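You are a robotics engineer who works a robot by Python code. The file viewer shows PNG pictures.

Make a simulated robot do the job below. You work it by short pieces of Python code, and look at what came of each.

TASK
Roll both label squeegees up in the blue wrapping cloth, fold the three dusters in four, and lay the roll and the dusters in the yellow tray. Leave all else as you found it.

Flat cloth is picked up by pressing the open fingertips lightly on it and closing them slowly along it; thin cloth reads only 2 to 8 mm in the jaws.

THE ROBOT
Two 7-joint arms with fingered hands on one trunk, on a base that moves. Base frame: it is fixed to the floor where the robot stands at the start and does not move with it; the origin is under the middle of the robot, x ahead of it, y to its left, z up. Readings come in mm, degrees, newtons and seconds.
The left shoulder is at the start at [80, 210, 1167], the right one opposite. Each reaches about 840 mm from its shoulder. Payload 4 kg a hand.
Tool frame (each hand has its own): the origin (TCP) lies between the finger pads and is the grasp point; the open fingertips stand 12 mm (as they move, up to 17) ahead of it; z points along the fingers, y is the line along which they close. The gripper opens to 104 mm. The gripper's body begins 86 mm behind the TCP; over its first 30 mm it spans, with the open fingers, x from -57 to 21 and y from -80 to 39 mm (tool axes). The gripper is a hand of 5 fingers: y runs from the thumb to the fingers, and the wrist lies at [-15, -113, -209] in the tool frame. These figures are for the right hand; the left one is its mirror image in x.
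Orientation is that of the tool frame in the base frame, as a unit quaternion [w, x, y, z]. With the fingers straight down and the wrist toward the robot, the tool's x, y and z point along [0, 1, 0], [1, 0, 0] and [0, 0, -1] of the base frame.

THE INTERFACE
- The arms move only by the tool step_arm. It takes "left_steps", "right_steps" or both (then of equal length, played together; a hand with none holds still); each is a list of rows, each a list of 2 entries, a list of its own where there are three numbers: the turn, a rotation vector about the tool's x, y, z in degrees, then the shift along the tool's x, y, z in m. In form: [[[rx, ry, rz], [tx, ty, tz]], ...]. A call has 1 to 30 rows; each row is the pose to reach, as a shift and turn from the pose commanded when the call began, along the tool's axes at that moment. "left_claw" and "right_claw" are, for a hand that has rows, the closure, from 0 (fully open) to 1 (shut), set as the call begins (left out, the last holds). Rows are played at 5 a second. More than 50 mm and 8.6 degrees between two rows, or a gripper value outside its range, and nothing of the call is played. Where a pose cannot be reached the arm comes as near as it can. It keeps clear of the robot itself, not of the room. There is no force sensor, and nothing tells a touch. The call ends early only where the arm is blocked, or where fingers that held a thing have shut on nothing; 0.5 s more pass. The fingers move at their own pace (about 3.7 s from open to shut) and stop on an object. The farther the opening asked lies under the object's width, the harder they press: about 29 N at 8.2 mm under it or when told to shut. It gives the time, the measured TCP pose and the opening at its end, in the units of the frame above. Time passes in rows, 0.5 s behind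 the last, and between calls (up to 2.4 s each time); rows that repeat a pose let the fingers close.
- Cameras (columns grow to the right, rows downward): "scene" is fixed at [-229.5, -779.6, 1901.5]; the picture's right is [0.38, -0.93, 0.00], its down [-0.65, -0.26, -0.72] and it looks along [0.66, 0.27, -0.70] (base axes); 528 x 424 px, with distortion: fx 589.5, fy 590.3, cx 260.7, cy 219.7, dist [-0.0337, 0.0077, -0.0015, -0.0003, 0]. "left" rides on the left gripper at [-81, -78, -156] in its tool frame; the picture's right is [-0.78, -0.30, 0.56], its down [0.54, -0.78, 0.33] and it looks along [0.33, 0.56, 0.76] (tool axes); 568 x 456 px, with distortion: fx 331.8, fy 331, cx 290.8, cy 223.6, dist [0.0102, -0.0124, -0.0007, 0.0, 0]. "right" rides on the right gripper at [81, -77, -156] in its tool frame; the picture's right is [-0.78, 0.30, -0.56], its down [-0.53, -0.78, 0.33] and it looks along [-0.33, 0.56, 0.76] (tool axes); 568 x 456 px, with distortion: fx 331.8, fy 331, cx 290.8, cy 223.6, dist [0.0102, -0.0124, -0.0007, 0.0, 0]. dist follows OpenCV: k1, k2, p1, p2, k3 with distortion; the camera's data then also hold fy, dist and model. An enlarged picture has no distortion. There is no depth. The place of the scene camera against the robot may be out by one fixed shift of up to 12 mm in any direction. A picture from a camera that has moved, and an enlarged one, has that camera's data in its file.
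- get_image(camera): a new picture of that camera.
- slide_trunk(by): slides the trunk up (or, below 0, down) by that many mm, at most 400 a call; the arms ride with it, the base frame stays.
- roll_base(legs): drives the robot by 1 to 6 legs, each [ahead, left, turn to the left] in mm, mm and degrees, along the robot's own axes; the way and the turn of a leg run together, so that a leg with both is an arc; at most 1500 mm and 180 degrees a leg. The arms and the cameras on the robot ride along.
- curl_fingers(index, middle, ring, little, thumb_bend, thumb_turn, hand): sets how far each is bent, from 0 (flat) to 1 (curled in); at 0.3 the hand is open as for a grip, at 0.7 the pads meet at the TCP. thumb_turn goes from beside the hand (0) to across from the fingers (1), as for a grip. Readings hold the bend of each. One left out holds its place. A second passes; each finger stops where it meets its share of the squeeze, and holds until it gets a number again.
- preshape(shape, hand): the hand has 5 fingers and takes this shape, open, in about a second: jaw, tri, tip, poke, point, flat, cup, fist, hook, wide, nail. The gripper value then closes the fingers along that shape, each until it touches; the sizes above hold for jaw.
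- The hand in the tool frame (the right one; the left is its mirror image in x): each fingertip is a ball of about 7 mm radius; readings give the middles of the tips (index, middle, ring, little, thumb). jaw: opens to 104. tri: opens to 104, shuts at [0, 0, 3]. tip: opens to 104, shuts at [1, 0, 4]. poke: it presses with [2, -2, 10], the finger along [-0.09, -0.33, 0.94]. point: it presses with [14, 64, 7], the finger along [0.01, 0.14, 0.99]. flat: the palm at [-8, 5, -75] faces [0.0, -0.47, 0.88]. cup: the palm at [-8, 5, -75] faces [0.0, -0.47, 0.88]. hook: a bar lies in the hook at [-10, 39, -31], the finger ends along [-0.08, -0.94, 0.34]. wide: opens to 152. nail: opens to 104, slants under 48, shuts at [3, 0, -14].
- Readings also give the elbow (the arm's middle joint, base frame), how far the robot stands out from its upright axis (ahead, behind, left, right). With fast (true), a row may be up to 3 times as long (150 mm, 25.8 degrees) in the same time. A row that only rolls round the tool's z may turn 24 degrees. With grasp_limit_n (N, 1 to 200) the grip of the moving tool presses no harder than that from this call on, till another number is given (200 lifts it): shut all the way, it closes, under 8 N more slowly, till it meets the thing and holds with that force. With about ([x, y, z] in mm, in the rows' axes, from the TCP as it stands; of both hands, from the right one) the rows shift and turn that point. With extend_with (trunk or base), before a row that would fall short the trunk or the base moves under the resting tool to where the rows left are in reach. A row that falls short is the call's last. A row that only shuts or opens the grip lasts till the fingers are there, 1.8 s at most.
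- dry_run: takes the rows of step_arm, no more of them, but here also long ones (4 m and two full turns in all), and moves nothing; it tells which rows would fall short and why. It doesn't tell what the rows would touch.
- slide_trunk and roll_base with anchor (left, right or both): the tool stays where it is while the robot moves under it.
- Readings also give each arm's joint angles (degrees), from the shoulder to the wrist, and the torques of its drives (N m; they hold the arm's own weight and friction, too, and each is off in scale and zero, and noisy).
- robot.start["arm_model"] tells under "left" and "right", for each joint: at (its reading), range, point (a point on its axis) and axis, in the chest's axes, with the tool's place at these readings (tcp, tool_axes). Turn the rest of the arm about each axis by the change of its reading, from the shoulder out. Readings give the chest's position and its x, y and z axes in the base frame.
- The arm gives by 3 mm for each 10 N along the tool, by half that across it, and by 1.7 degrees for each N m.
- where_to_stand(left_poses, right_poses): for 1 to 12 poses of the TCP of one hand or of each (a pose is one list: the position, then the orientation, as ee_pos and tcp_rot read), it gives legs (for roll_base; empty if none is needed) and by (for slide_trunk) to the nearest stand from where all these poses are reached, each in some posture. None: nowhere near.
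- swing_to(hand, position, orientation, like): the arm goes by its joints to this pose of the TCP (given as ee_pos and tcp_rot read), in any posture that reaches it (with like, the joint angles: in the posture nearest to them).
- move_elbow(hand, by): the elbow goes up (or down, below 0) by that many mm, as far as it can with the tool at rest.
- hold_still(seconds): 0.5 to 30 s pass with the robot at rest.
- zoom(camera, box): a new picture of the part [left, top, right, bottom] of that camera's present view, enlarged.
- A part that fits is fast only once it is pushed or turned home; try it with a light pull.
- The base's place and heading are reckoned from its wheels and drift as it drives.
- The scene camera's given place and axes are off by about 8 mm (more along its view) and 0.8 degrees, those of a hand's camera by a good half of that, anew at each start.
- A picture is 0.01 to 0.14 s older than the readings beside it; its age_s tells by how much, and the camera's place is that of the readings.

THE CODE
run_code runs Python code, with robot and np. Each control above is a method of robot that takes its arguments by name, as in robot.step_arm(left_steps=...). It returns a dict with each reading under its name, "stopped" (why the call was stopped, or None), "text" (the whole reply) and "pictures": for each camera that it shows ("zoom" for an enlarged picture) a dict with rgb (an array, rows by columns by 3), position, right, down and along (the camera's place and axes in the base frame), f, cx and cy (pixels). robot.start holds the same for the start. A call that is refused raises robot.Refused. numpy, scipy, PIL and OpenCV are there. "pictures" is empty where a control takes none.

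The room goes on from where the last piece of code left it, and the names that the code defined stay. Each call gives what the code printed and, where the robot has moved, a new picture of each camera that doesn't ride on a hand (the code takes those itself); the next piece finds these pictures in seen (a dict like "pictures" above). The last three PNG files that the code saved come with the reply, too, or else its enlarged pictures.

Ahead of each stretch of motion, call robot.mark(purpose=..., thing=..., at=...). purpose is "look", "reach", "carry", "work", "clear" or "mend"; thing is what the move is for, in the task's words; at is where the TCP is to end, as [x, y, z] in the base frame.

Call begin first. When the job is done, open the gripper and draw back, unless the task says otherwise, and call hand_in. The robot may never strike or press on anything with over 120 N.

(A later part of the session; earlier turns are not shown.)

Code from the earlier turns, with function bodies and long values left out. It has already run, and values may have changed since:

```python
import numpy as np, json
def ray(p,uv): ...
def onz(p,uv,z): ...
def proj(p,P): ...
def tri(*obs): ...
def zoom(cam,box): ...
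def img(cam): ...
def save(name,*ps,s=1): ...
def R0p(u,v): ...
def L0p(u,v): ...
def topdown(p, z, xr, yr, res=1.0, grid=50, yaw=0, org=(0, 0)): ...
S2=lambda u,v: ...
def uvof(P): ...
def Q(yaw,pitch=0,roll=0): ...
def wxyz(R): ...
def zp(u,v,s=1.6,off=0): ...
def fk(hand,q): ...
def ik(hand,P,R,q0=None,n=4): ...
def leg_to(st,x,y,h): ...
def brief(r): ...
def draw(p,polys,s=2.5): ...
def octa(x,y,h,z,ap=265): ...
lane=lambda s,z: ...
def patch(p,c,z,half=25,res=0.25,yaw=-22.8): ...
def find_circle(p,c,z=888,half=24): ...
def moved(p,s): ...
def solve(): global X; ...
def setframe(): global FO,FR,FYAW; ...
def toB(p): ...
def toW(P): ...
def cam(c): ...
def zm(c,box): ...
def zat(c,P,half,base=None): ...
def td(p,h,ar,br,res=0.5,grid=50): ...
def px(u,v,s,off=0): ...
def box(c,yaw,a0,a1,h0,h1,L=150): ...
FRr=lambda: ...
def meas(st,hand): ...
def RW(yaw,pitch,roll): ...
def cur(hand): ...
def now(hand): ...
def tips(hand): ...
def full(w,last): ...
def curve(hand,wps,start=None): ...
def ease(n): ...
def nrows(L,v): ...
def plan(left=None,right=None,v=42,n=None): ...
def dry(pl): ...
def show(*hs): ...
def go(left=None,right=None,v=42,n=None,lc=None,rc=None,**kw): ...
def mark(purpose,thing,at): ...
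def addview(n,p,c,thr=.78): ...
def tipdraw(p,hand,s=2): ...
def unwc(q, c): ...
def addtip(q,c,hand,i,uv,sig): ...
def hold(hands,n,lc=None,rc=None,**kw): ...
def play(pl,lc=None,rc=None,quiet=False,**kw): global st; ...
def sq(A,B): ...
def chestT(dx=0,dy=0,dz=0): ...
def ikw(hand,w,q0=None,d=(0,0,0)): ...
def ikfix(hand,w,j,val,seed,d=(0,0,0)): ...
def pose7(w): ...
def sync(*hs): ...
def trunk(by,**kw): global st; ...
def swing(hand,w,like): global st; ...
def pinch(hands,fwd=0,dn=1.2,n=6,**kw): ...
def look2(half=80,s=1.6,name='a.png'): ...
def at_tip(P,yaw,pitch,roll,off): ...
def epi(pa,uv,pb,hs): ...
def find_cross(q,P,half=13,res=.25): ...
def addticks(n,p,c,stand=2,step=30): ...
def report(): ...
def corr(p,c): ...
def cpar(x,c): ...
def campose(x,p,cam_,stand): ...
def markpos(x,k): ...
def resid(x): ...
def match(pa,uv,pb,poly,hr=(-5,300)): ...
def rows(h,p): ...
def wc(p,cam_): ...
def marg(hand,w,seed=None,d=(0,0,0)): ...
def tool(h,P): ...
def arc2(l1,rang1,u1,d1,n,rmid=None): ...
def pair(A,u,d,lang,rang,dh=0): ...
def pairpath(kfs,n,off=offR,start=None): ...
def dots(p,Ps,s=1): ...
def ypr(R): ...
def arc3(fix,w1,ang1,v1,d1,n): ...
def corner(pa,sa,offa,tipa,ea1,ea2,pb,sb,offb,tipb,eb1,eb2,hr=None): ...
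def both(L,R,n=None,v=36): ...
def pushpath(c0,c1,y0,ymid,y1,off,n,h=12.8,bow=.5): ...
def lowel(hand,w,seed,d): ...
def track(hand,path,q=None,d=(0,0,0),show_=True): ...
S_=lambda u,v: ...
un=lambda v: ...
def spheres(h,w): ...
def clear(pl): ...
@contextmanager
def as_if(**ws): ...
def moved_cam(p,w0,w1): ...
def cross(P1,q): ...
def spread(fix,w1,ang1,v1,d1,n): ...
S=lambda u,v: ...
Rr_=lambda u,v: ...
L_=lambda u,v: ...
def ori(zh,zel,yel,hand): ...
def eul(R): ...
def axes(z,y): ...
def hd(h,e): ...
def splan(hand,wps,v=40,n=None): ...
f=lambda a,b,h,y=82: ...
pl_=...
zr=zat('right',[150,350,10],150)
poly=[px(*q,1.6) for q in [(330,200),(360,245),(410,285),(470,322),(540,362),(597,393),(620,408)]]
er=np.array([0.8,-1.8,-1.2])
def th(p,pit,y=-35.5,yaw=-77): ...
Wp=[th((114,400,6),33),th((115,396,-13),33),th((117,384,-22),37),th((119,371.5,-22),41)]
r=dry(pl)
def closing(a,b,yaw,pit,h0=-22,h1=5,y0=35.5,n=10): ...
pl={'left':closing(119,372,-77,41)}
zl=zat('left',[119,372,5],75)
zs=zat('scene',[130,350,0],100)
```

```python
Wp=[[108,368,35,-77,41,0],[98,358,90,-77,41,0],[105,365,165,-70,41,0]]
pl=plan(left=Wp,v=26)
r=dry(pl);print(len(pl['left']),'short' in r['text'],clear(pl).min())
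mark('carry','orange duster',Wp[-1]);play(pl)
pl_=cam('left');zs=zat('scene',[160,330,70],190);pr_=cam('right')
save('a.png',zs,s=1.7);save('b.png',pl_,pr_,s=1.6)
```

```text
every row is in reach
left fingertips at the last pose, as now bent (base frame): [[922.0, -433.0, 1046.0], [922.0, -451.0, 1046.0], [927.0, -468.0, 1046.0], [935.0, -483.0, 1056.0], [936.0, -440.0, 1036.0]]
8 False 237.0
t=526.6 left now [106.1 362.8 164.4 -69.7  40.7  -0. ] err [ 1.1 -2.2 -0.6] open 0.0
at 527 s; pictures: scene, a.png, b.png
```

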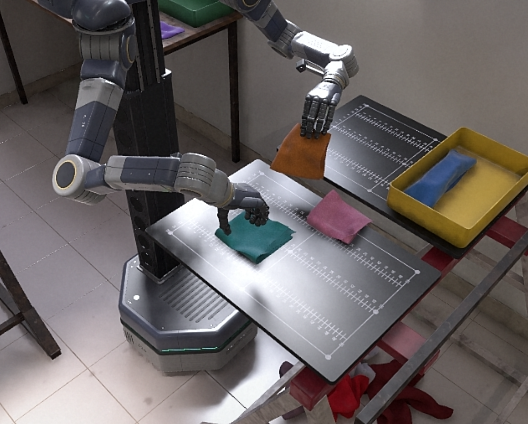

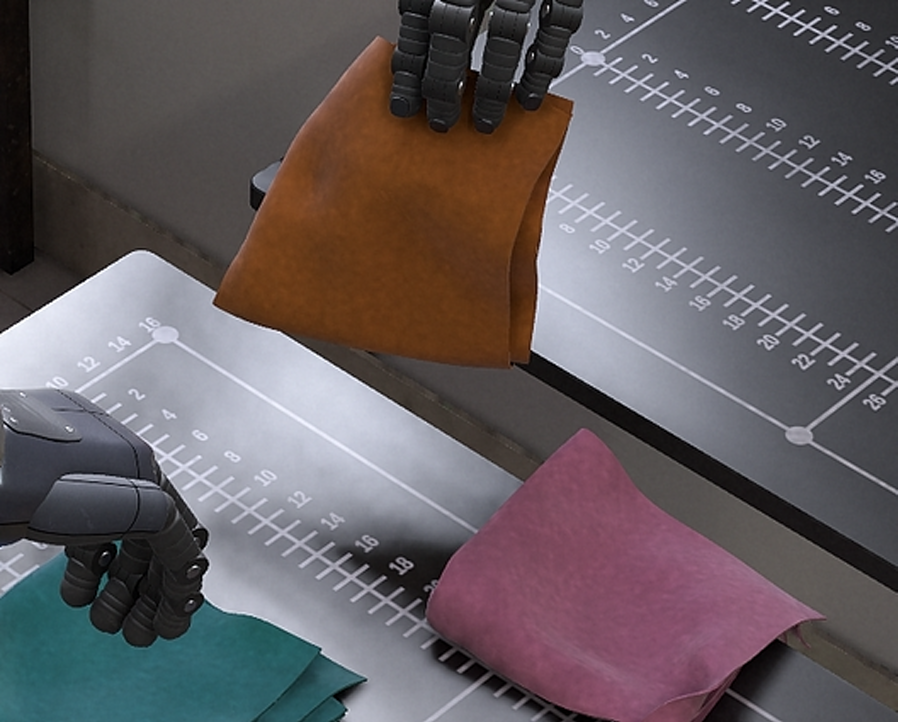

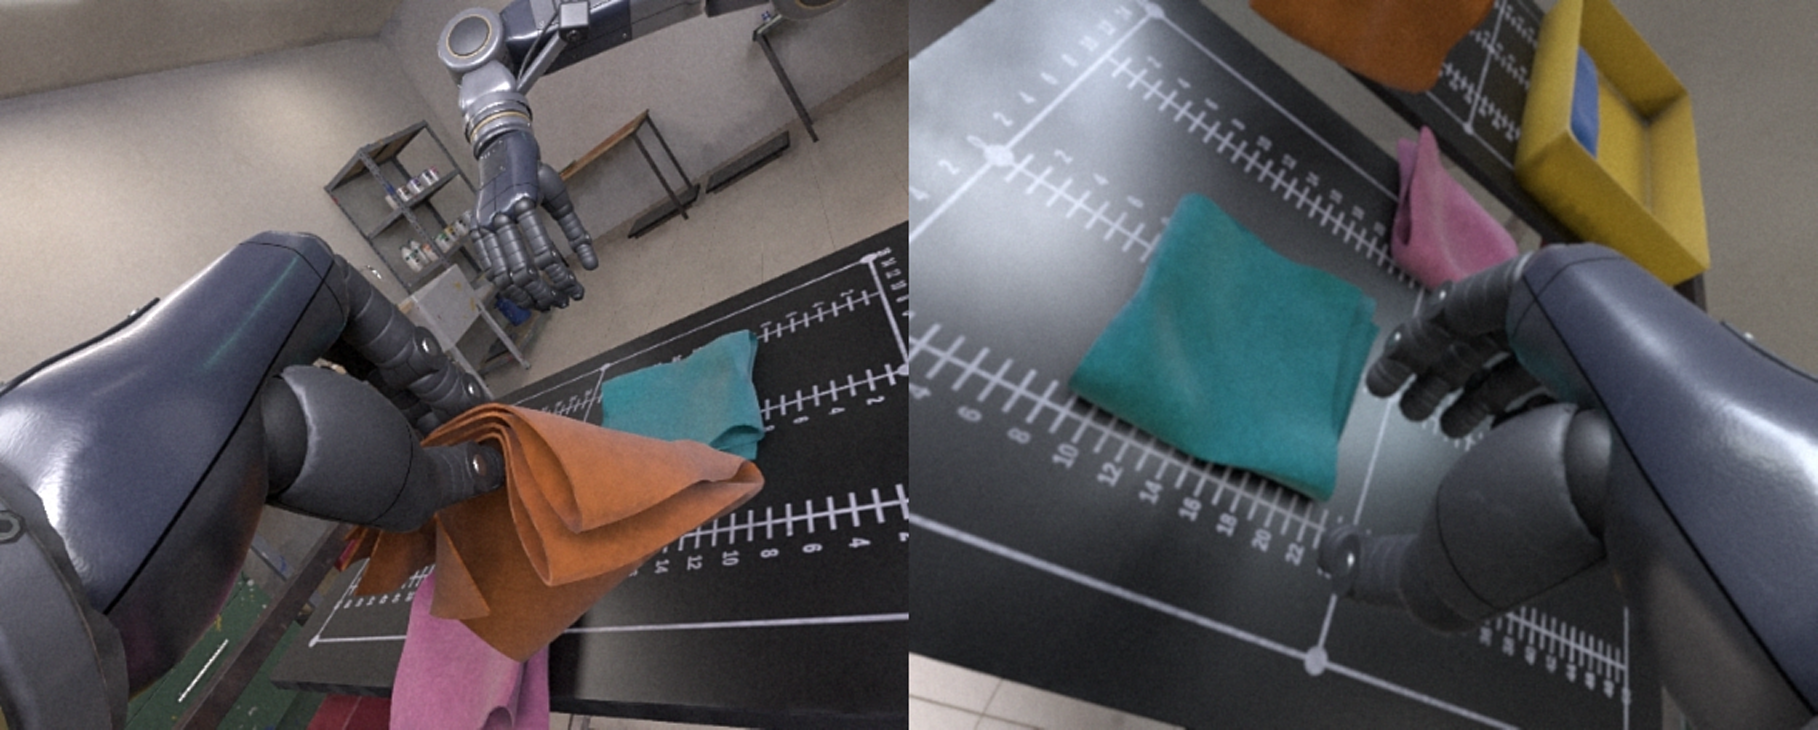

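```python
n=19
Lp=plan(left=[[195,495,205,-42,18,0],[345,655,212,-10,8,0],[440,716,178,0,12,0]],n=n)['left']
Ra=plan(right=[[162,140,70,87,0,0],[155,163,30,87,1,0],[155,164,11.3,87,1,0]],n=8)['right']
t=ease(10);Rb=np.c_[155-44*t**.8,164+180*t,[11.3]*10,87+3*t,[1]*10,[0]*10]
pl={'left':Lp,'right':np.vstack([Ra,Ra[-1:],Rb])}
r=dry(pl);print('short' in r['text'],clear(pl),marg('left',Lp[-1]))
if 'short' not in r['text']:
    mark('carry','orange duster',Lp[-1]);play(pl,rc=.93)
    pl_=cam('left');zs=zat('scene',[440,690,90],190);zt=zat('scene',[150,320,10],160);pr_=cam('right')
    save('a.png',zs,zt,s=1.6);save('b.png',pl_,pr_,s=1.6)
```

```text
every row is in reach
left fingertips at the last pose, as now bent (base frame): [[1124.0, -883.0, 1057.0], [1140.0, -889.0, 1057.0], [1159.0, -891.0, 1060.0], [1174.0, -894.0, 1073.0], [1137.0, -870.0, 1054.0]]
right fingertips at the last pose, as now bent (base frame): [[941.0, -442.0, 889.0], [934.0, -457.0, 889.0], [929.0, -474.0, 893.0], [925.0, -487.0, 905.0], [881.0, -425.0, 889.0]]
False [239. 228. 221. 222. 231. 250. 281. 312. 340. 362. 379. 382. 378. 376.
 374. 369. 364. 361. 360.] (19, array([ 34.,  84., -81.,  21.,  99., -42., -26.]), array([ -7., 661., 367.]))
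t=533.1 left now [440.7 714.6 178.    0.3  12.1   0.1] err [ 0.7 -1.4  0. ] open 0.0
t=533.1 right now [109.5 344.6  11.8  90.1   0.7   0.2] err [-1.5  0.6  0.5] open 8.2
at 534 s; pictures: scene, a.png, b.png
```

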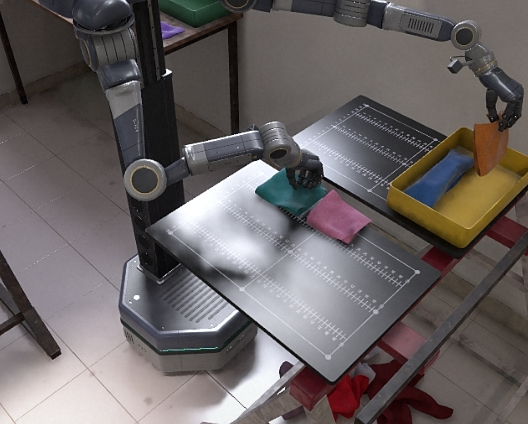

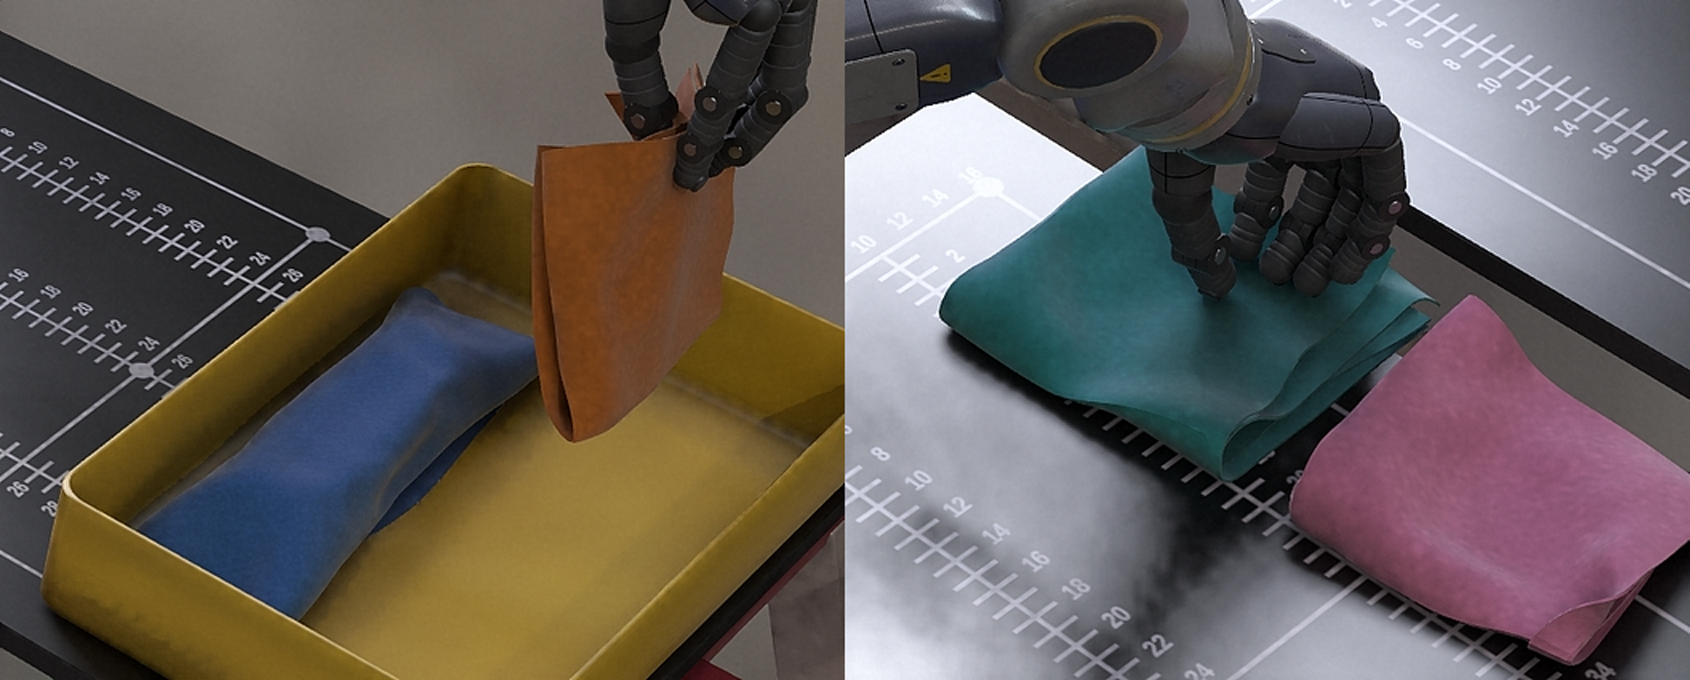

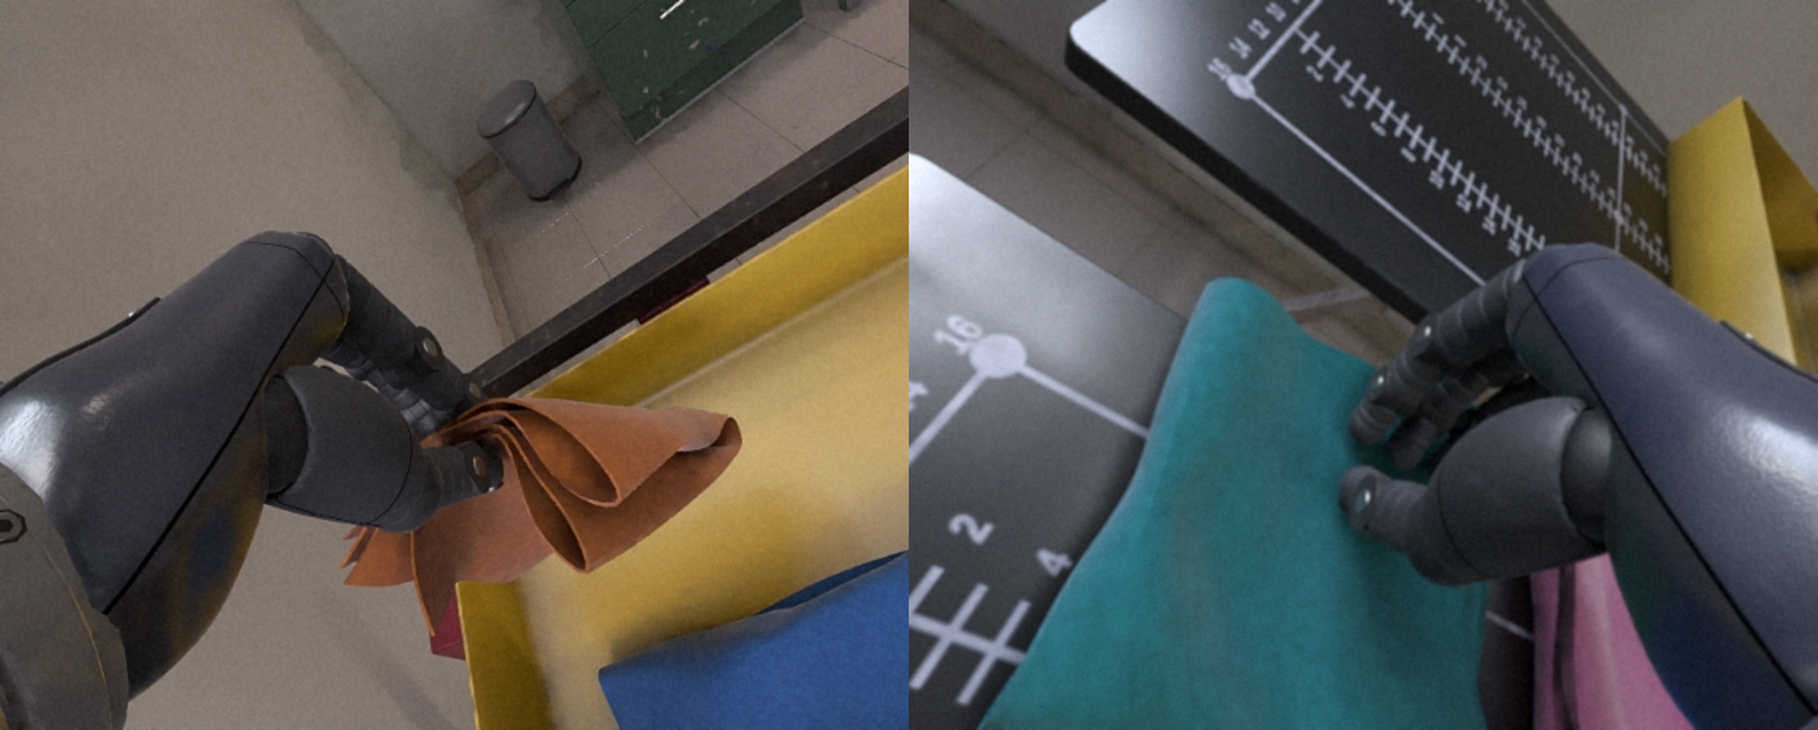

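```python
for nm,a_,b_ in [('spine R',(573,440),(738,432)),('loop R',(540,148),(585,571)),('corner L',(607,94),(432,636)),('top L',(698,64),(345,540)),('top L2',(686,85),(345,584)),('spine L',(722,312),(510,582))]:
    P_,e=tri((zs,px(*a_,1.6)),(pl_,px(*b_,1.6)));print(nm,P_,e,np.round(tool('left',P_)))
for w in ([470,718,120,0,35,0],[480,718,100,0,42,0],[450,718,60,0,40,0],[428,718,38,0,35,0],[428,718,38,0,25,0],[428,718,38,0,45,0]):
    c_,r_=spheres('left',np.array(w,float));print(w,marg('left',np.array(w,float)),'thumb/base',np.round(c_[[4,5,6,7]]).tolist())
```

```text
spine R [456.5 641.1  69.1] [3.3, 3.3] [-74.  -8. 110.]
loop R [385.8 692.1 168.7] [0.3, 0.3] [-22. -56.  -2.]
corner L [386.5 748.6 170.6] [0.4, 0.4] [ 34. -54.  -4.]
top L [417.4 761.1 195.5] [0.2, 0.2] [ 47. -19. -22.]
top L2 [411.6 776.6 177. ] [2.8, 2.8] [ 62. -28.  -5.]
spine L [450.  791.3  51.8] [9.4, 9.4] [ 77. -17. 126.]
[470, 718, 120, 0, 35, 0] (19, array([ 34.,  65., -48.,  21., 109., -22., -71.]), array([-25., 637., 263.])) thumb/base [[424.0, 718.0, 130.0], [395.0, 718.0, 153.0], [398.0, 733.0, 192.0], [331.0, 733.0, 206.0]]
[480, 718, 100, 0, 42, 0] (4, array([  27.,   66.,  -30.,    6.,  131.,  -28., -110.]), array([ -6., 608., 260.])) thumb/base [[433.0, 718.0, 105.0], [402.0, 718.0, 124.0], [400.0, 733.0, 162.0], [331.0, 733.0, 168.0]]
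[450, 718, 60, 0, 40, 0] (14, array([  32.,   58.,  -34.,   16.,  128.,  -26., -106.]), array([-36., 615., 226.])) thumb/base [[403.0, 718.0, 66.0], [373.0, 718.0, 87.0], [372.0, 733.0, 125.0], [304.0, 733.0, 133.0]]
[428, 718, 38, 0, 35, 0] (21, array([ 39.,  57., -56.,  23., 135., -20., -95.]), array([-59., 640., 227.])) thumb/base [[382.0, 718.0, 48.0], [353.0, 718.0, 71.0], [356.0, 733.0, 110.0], [289.0, 733.0, 124.0]]
[428, 718, 38, 0, 25, 0] (20, array([ 37.,  62., -62.,  22., 109., -22., -62.]), array([-42., 646., 252.])) thumb/base [[384.0, 718.0, 56.0], [360.0, 718.0, 84.0], [369.0, 733.0, 121.0], [306.0, 733.0, 146.0]]
[428, 718, 38, 0, 45, 0] (16, array([  33.,   52.,  -25.,   18.,  133.,  -31., -120.]), array([-55., 604., 199.])) thumb/base [[381.0, 718.0, 40.0], [349.0, 718.0, 58.0], [345.0, 733.0, 96.0], [276.0, 733.0, 98.0]]
at 534 s; pictures: none, as the robot has not moved
```

```python
Wp=[[460,717,148,0,28,0],[468,717,108,0,40,0],[450,717,84,0,33,0],[436,717,58,0,23,0],[428,717,38,0,15,0],[426,717,29,0,12,0]]
Lp=plan(left=Wp,v=24)['left'];n=len(Lp)
Rp=plan(right=[[111,340,50,90,0,0],[135,230,125,88,0,0],[185,40,150,80,5,0]],n=n)['right']
pl={'left':Lp,'right':Rp}
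r=dry(pl);print(n,'short' in r['text'],[marg('left',w)[0] for w in Lp[::2]])
if 'short' not in r['text']:
    mark('carry','orange duster',Lp[-1]);play(pl)
    pl_=cam('left');zs=zat('scene',[450,710,20],130);zl=zat('left',[430,717,20],110)
    save('a.png',zs,zl,s=1.6);save('b.png',pl_,s=1.6)
```

```text
every row is in reach
left fingertips at the last pose, as now bent (base frame): [[1131.0, -870.0, 908.0], [1147.0, -878.0, 908.0], [1165.0, -879.0, 911.0], [1180.0, -882.0, 924.0], [1145.0, -858.0, 905.0]]
right fingertips at the last pose, as now bent (base frame): [[613.0, -395.0, 1029.0], [604.0, -409.0, 1029.0], [595.0, -423.0, 1033.0], [589.0, -436.0, 1045.0], [590.0, -388.0, 1028.0]]
16 False [21, 24, 26, 24, 21, 22, 16, 5]
t=537.9 left now [427.  716.5  29.4   0.3  12.1   0.2] err [ 1.  -0.5  0.4] open 0.0
t=537.9 right now [184.3  40.4 149.8  80.3   4.6   0.3] err [-0.7  0.4 -0.2] open 9.1
at 538 s; pictures: scene, a.png, b.png
```

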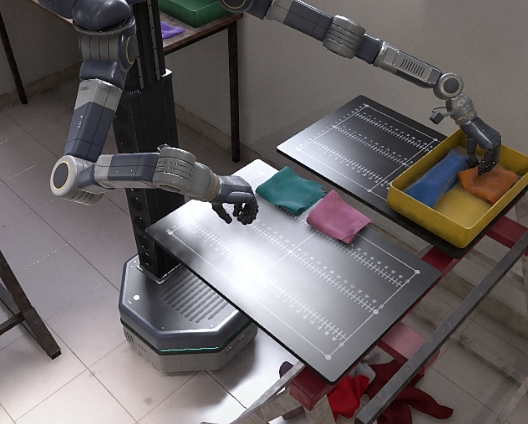

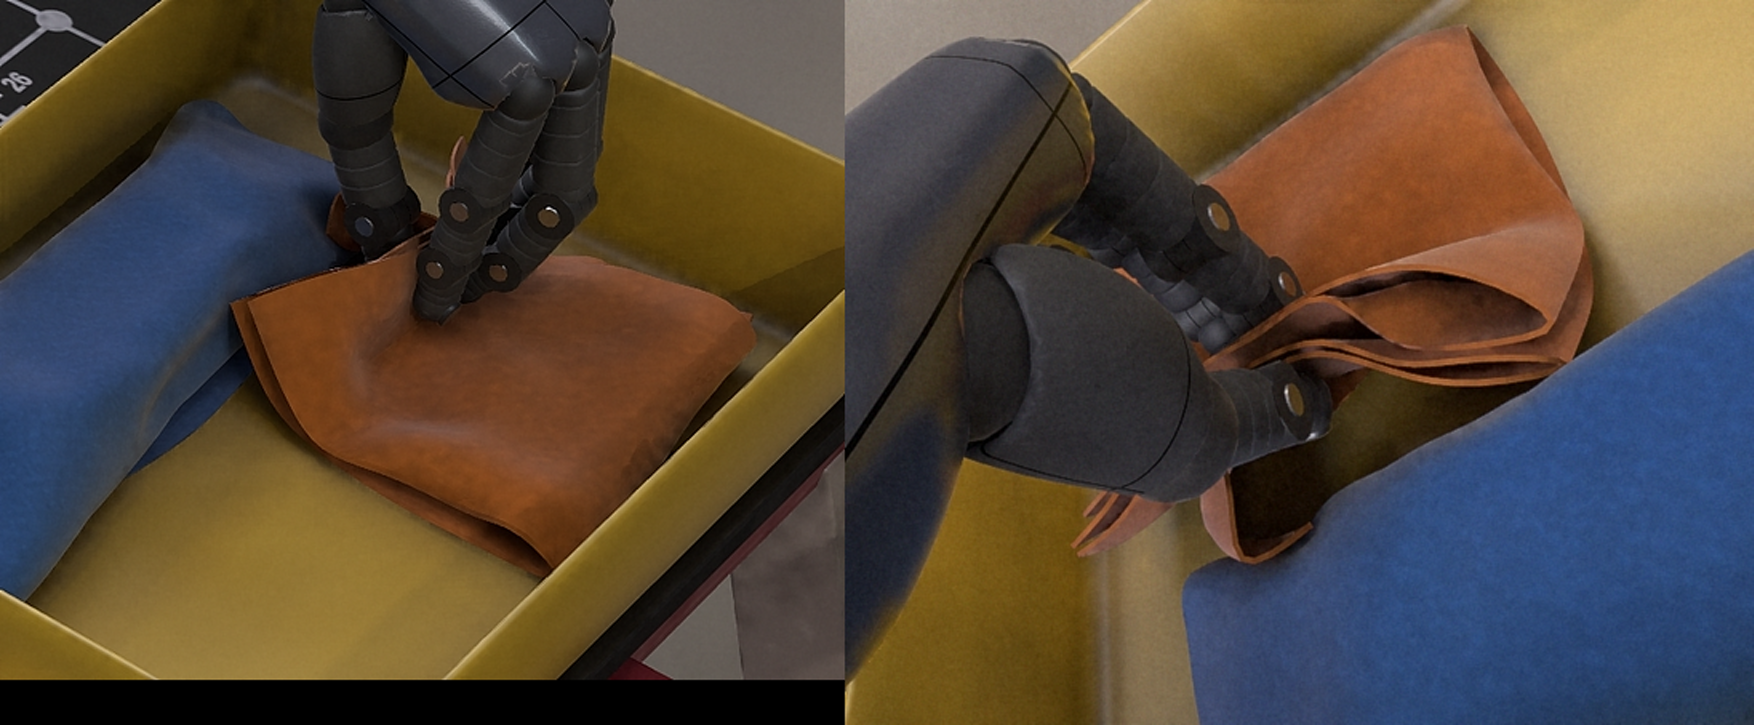

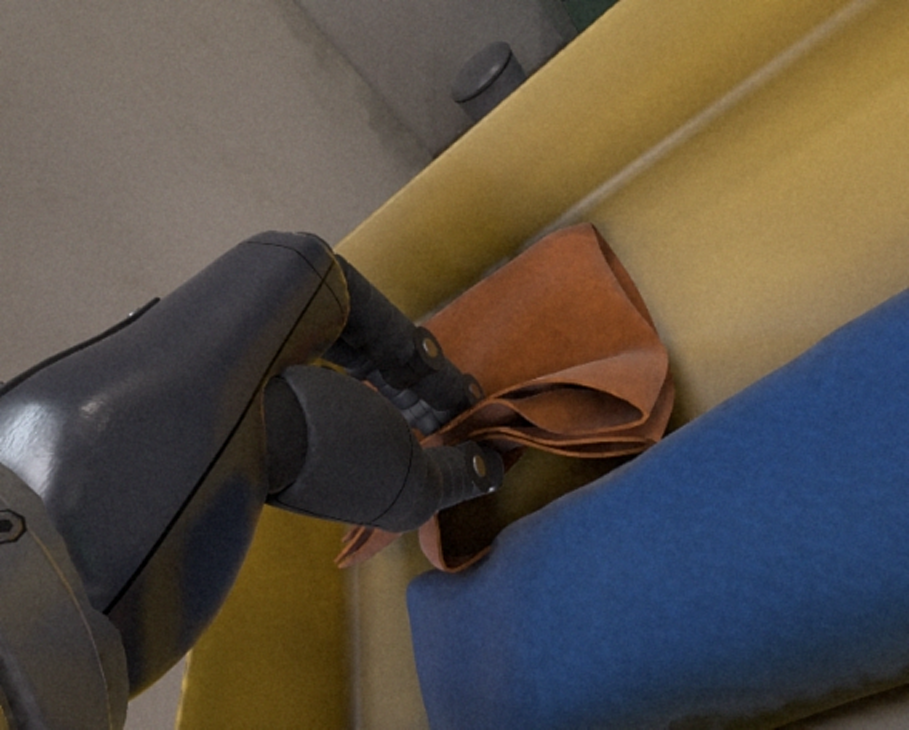

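```python
print(cur('left'), now('left'))
import inspect
```

```text
[426. 717.  29.   0.  12.   0.] [427.  716.5  29.4   0.3  12.1   0.2]
at 538 s; pictures: none, as the robot has not moved
```

```python
s=cam('scene');l=cam('left')
save('a.png',s,l,s=1.6)
save('b.png',zat('scene',(440,690,20),170),zat('left',(430,715,20),130),s=1.6)
save('c.png',cam('right'),zat('scene',(200,320,0),260),s=1.6)
print(tips('left').round())
```

```text
[[432. 711.  25.]
 [434. 727.  25.]
 [428. 744.  29.]
 [425. 759.  42.]
 [417. 717.  23.]]
at 538 s; pictures: a.png, b.png, c.png
```

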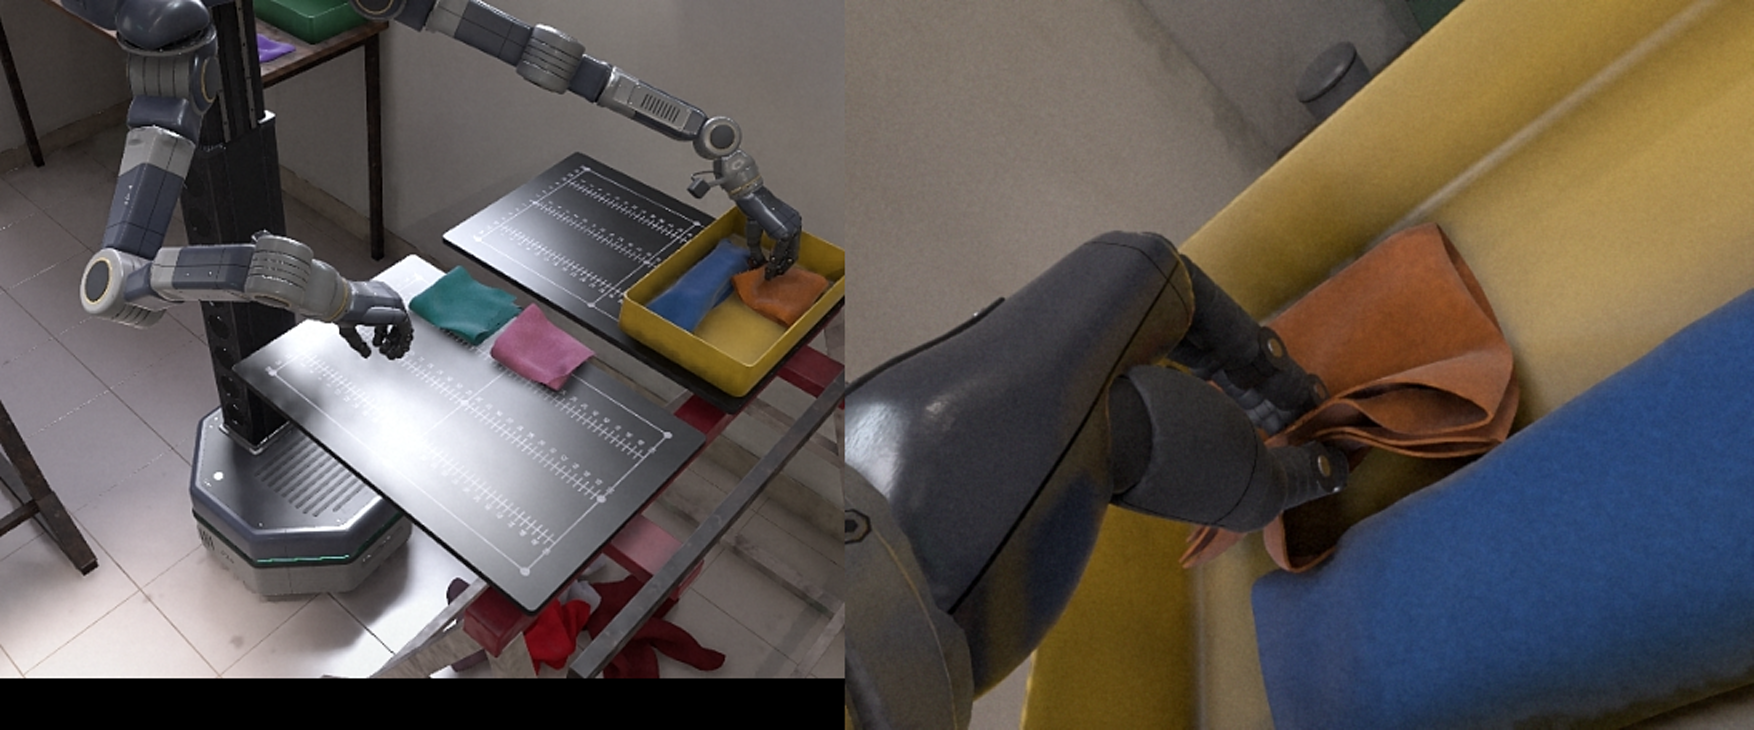

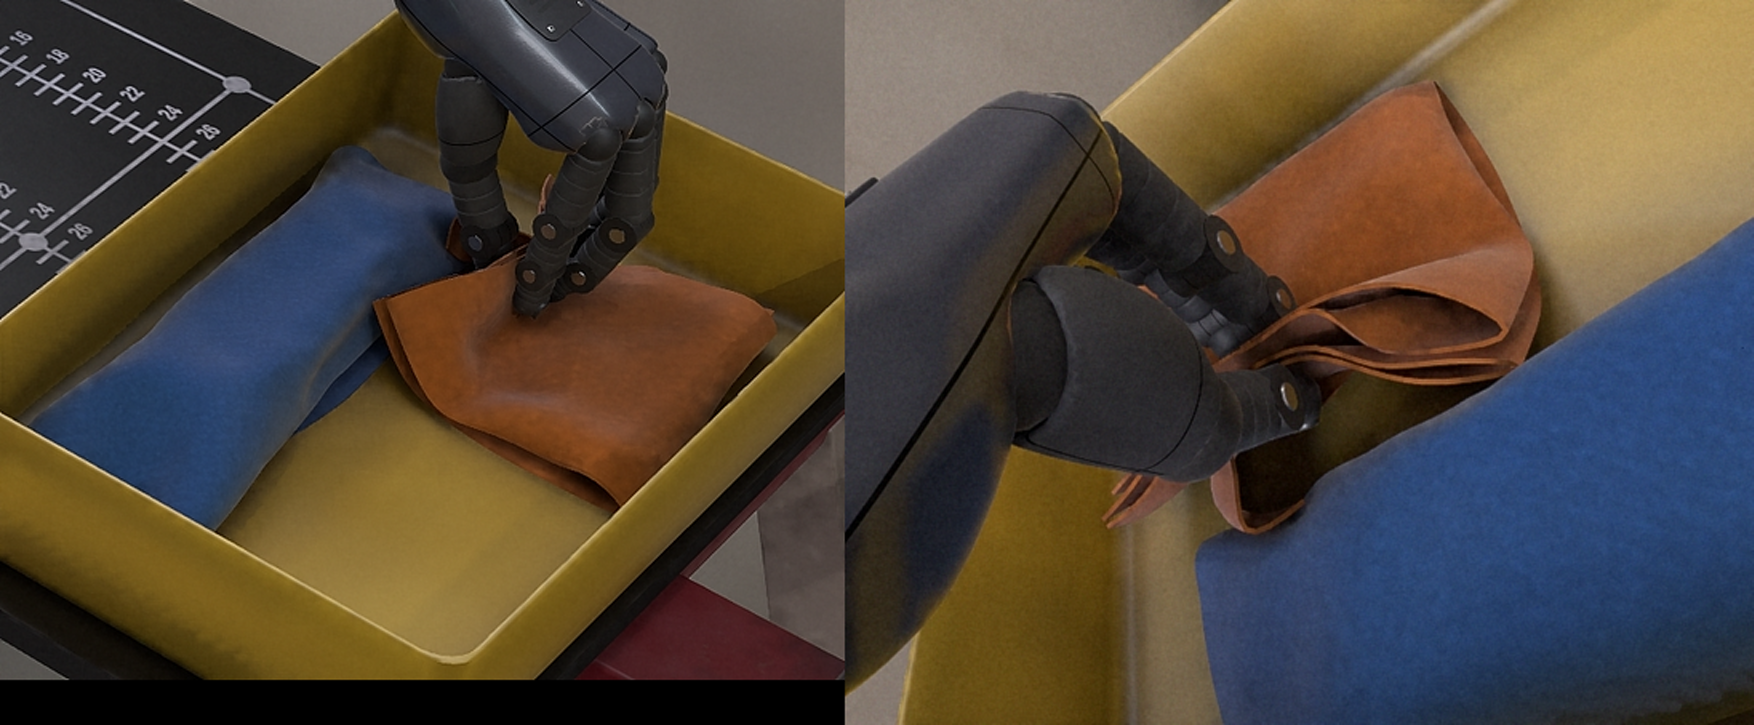

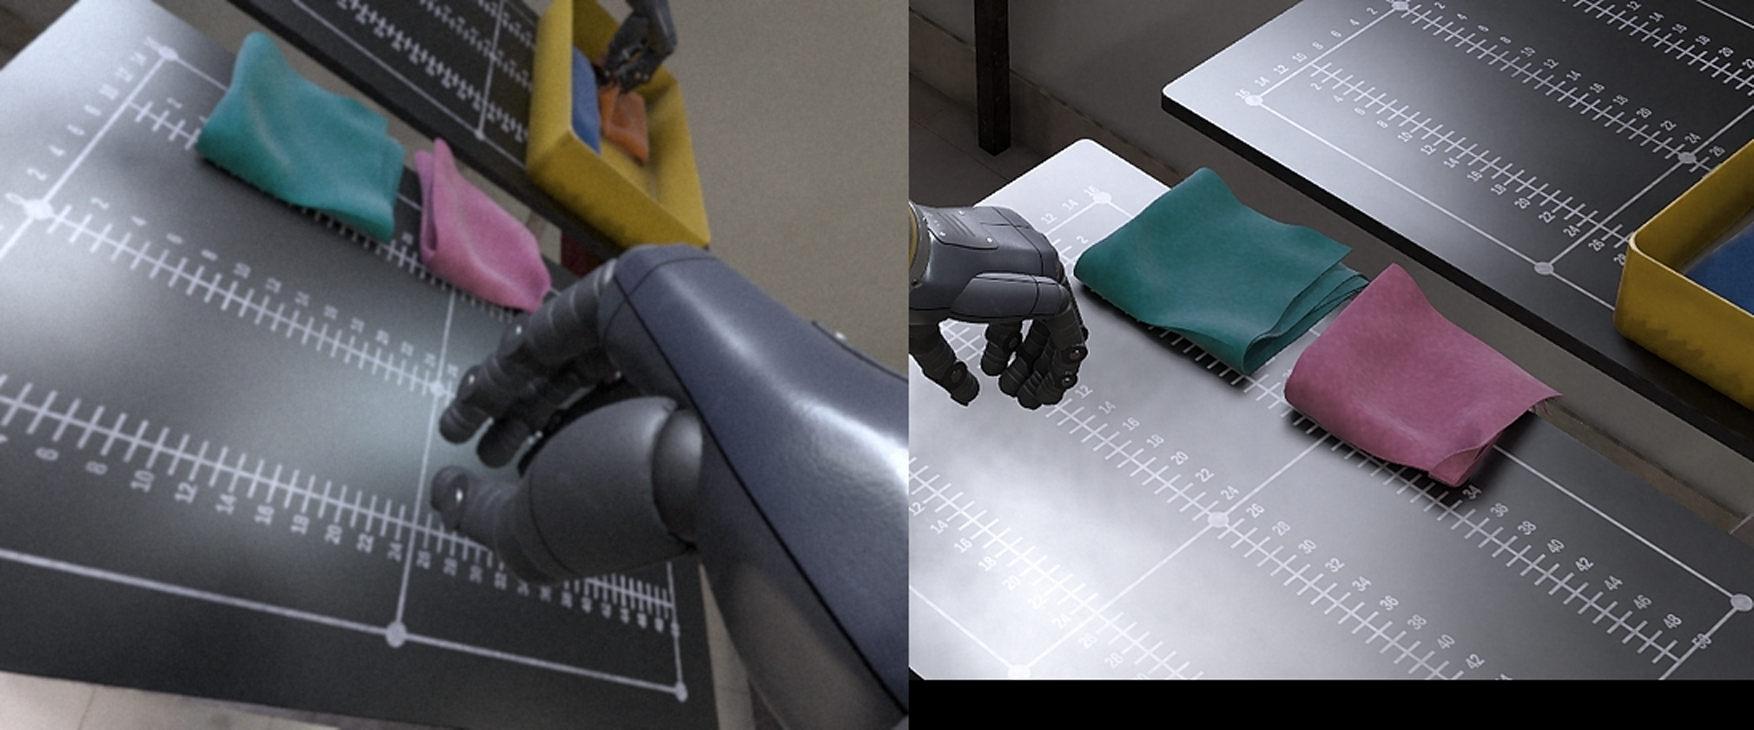

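```python
zl=zat('left',(405,745,25),55);zs=zat('scene',(410,735,25),60)
save('a.png',zl,zs,s=1.6)
print(zl['position'],zl['along'],zl['right'],zl['down'])
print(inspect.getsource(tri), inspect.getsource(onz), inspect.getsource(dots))
```

```text
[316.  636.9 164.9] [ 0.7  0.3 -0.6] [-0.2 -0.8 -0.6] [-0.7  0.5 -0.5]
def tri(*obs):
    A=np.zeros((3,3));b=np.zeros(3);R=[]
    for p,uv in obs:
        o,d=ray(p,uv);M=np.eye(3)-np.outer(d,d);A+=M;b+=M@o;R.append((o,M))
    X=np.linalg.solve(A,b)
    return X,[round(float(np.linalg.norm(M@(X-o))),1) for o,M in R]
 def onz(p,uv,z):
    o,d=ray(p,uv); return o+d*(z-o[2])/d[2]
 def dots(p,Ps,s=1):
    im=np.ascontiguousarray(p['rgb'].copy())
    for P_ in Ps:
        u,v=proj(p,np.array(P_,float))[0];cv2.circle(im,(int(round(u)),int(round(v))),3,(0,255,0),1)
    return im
at 538 s; pictures: a.png
```

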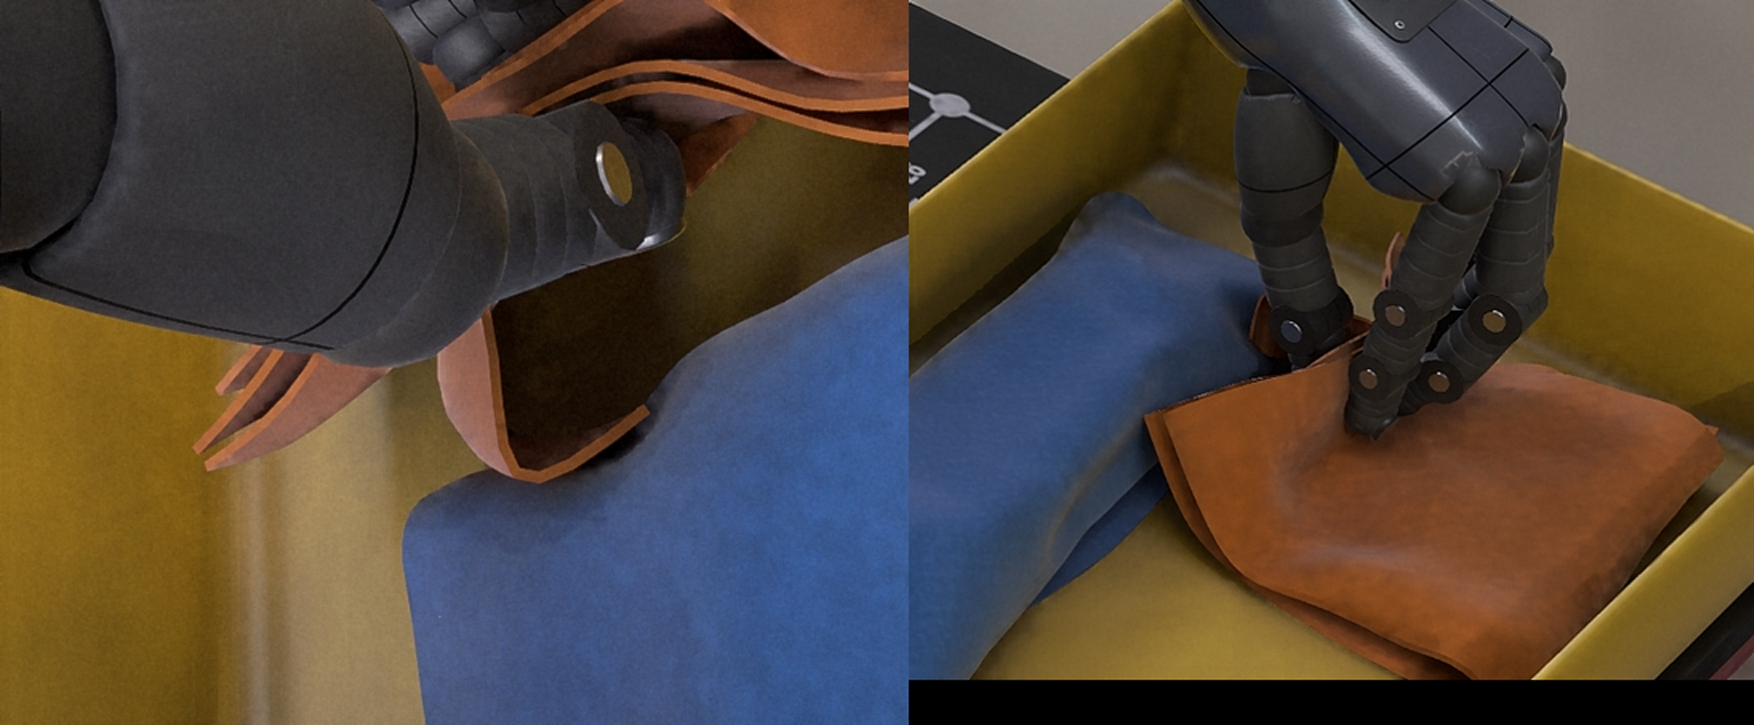

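```python
w=[432,692,33,0,12,0]
print(marg('left',w))
pl=plan(left=[w],n=5)
r=dry(pl);print('short' in r['text'])
if 'short' not in r['text']:
    mark('mend','orange duster',w);play(pl)
    save('a.png',zat('left',(420,705,25),110),zat('scene',(440,690,20),130),s=1.6)
```

```text
(10, array([ 28.,  69., -68.,  12.,  94., -31., -40.]), array([ -3., 625., 286.]))
every row is in reach
left fingertips at the last pose, as now bent (base frame): [[1107.0, -866.0, 912.0], [1121.0, -874.0, 912.0], [1140.0, -875.0, 915.0], [1155.0, -878.0, 928.0], [1119.0, -854.0, 909.0]]
False
t=539.2 left now [432.3 691.9  33.    0.3  12.1   0.3] err [ 0.3 -0.1  0. ] open 0.0
at 539 s; pictures: scene, a.png
```

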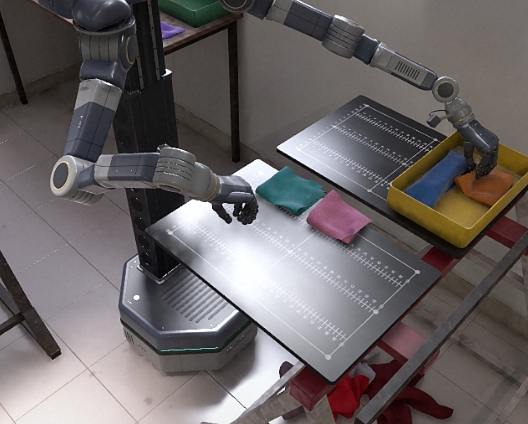

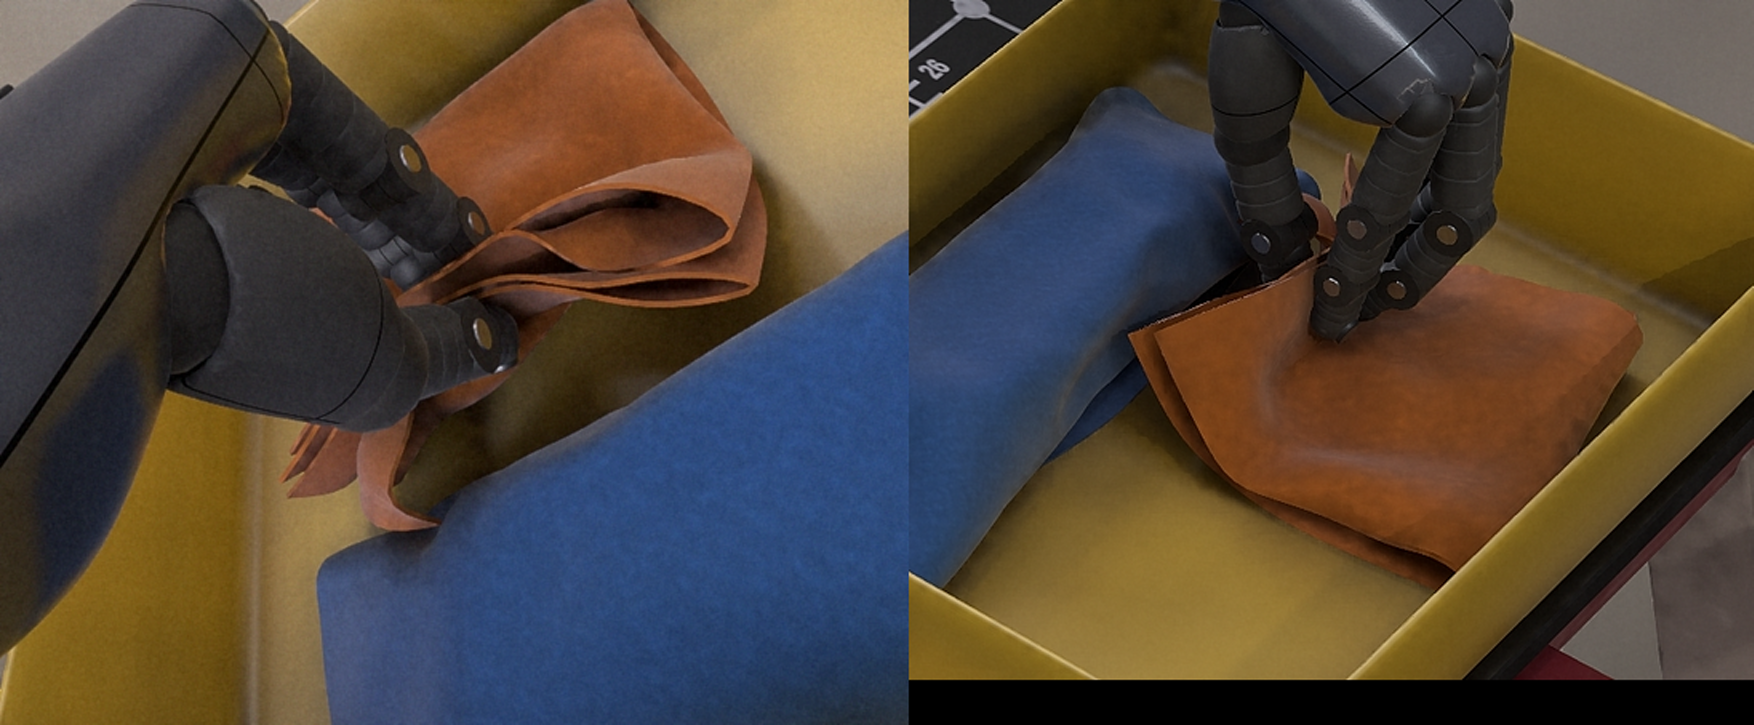

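```python
w=[436,677,36,0,9,0]
print(marg('left',w))
pl=plan(left=[w],n=4)
r=dry(pl);print('short' in r['text'])
if 'short' not in r['text']:
    mark('mend','orange duster',w);play(pl)
    save('a.png',zat('left',(425,695,25),110),zat('scene',(440,690,20),130),s=1.6)
```

```text
(7, array([ 25.,  71., -69.,   9.,  92., -33., -36.]), array([ 10., 613., 296.]))
every row is in reach
left fingertips at the last pose, as now bent (base frame): [[1092.0, -864.0, 914.0], [1106.0, -872.0, 915.0], [1125.0, -874.0, 918.0], [1139.0, -877.0, 931.0], [1104.0, -852.0, 913.0]]
False
t=540.5 left now [436.8 676.   36.3   0.1   9.    0.2] err [ 0.8 -1.   0.3] open 0.0
at 541 s; pictures: scene, a.png
```

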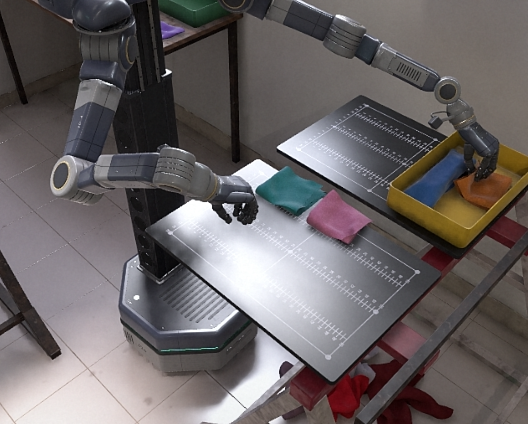

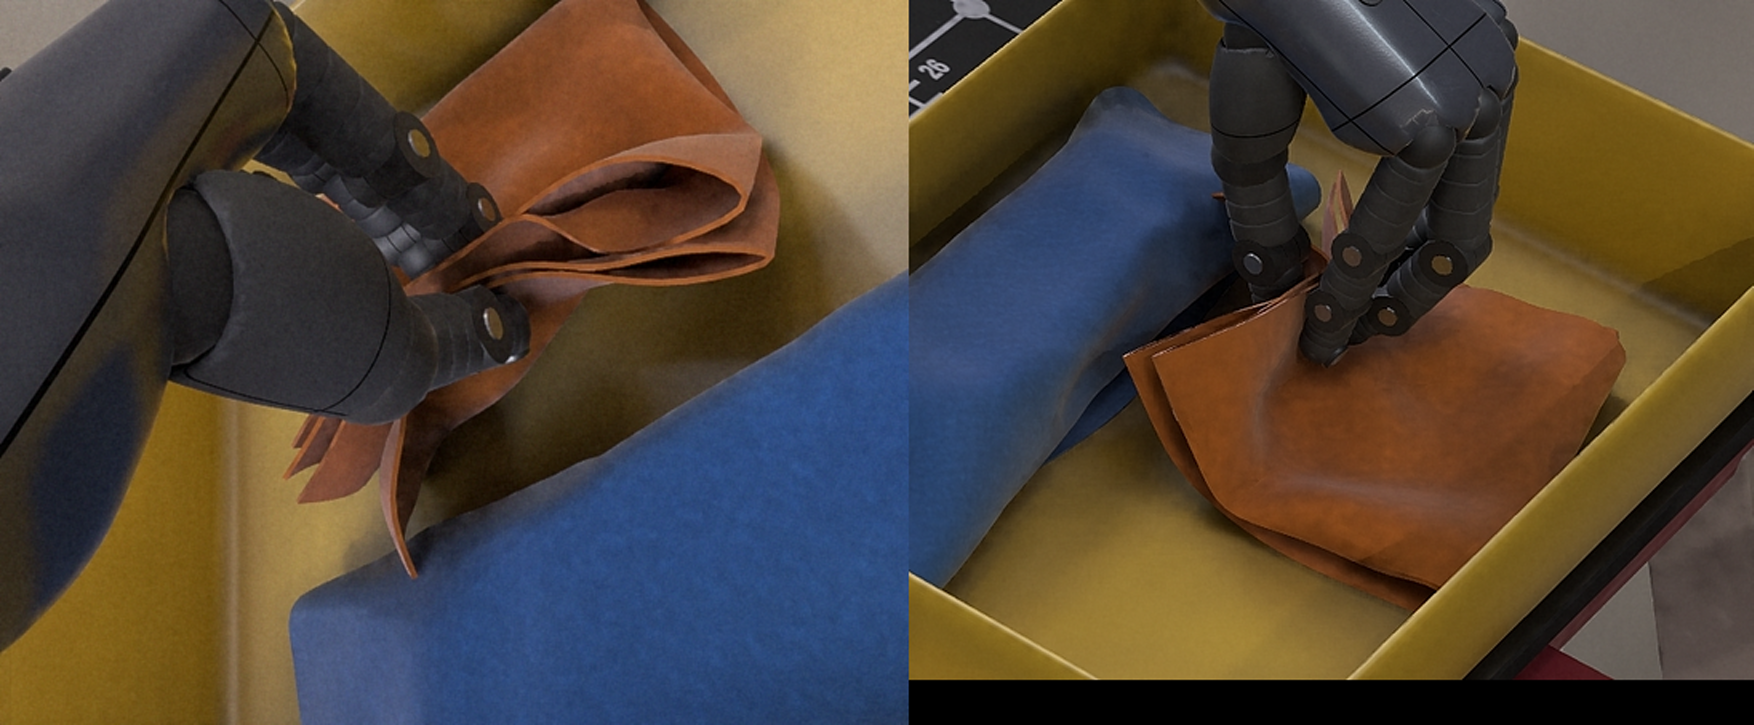

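```python
zl=zat('left',(425,695,25),110);zs=zat('scene',(440,690,20),130)
print(tri((zl,px(415,575,1.6)),(zs,px(1214,195,1.6,909))))
print(tri((zl,px(300,500,1.6)),(zs,px(1340,172,1.6,909))))
print(tri((zl,px(772,260,1.6)),(zs,px(1126,355,1.6,909))))
for uv in [(1620,335),(1625,360),(1470,288),(1415,608),(1435,587)]:
    print(onz(zs,px(*uv,1.6,909),8).round())
for w in ([435,698,38,0,10,0],[428,703,29,0,13,0],[426,695,29,0,14,0]): print(marg('left',w))
```

```text
(array([382. , 707.5,  36.8]), [0.6, 0.6])
(array([407.4, 736.3,  42.1]), [2.7, 2.7])
(array([405.2, 614.3,  39.9]), [0.8, 0.8])
[497. 774.   8.]
[504. 764.   8.]
[452. 762.   8.]
[515. 612.   8.]
[515. 625.   8.]
(0, array([ 23.,  73., -62.,   2.,  95., -34., -46.]), array([ 15., 607., 300.]))
(10, array([ 29.,  69., -64.,  12.,  94., -30., -44.]), array([ -7., 627., 281.]))
(16, array([ 32.,  66., -64.,  18.,  88., -29., -39.]), array([-18., 634., 271.]))
at 541 s; pictures: 1423_zoom.png, 1425_zoom.png
```

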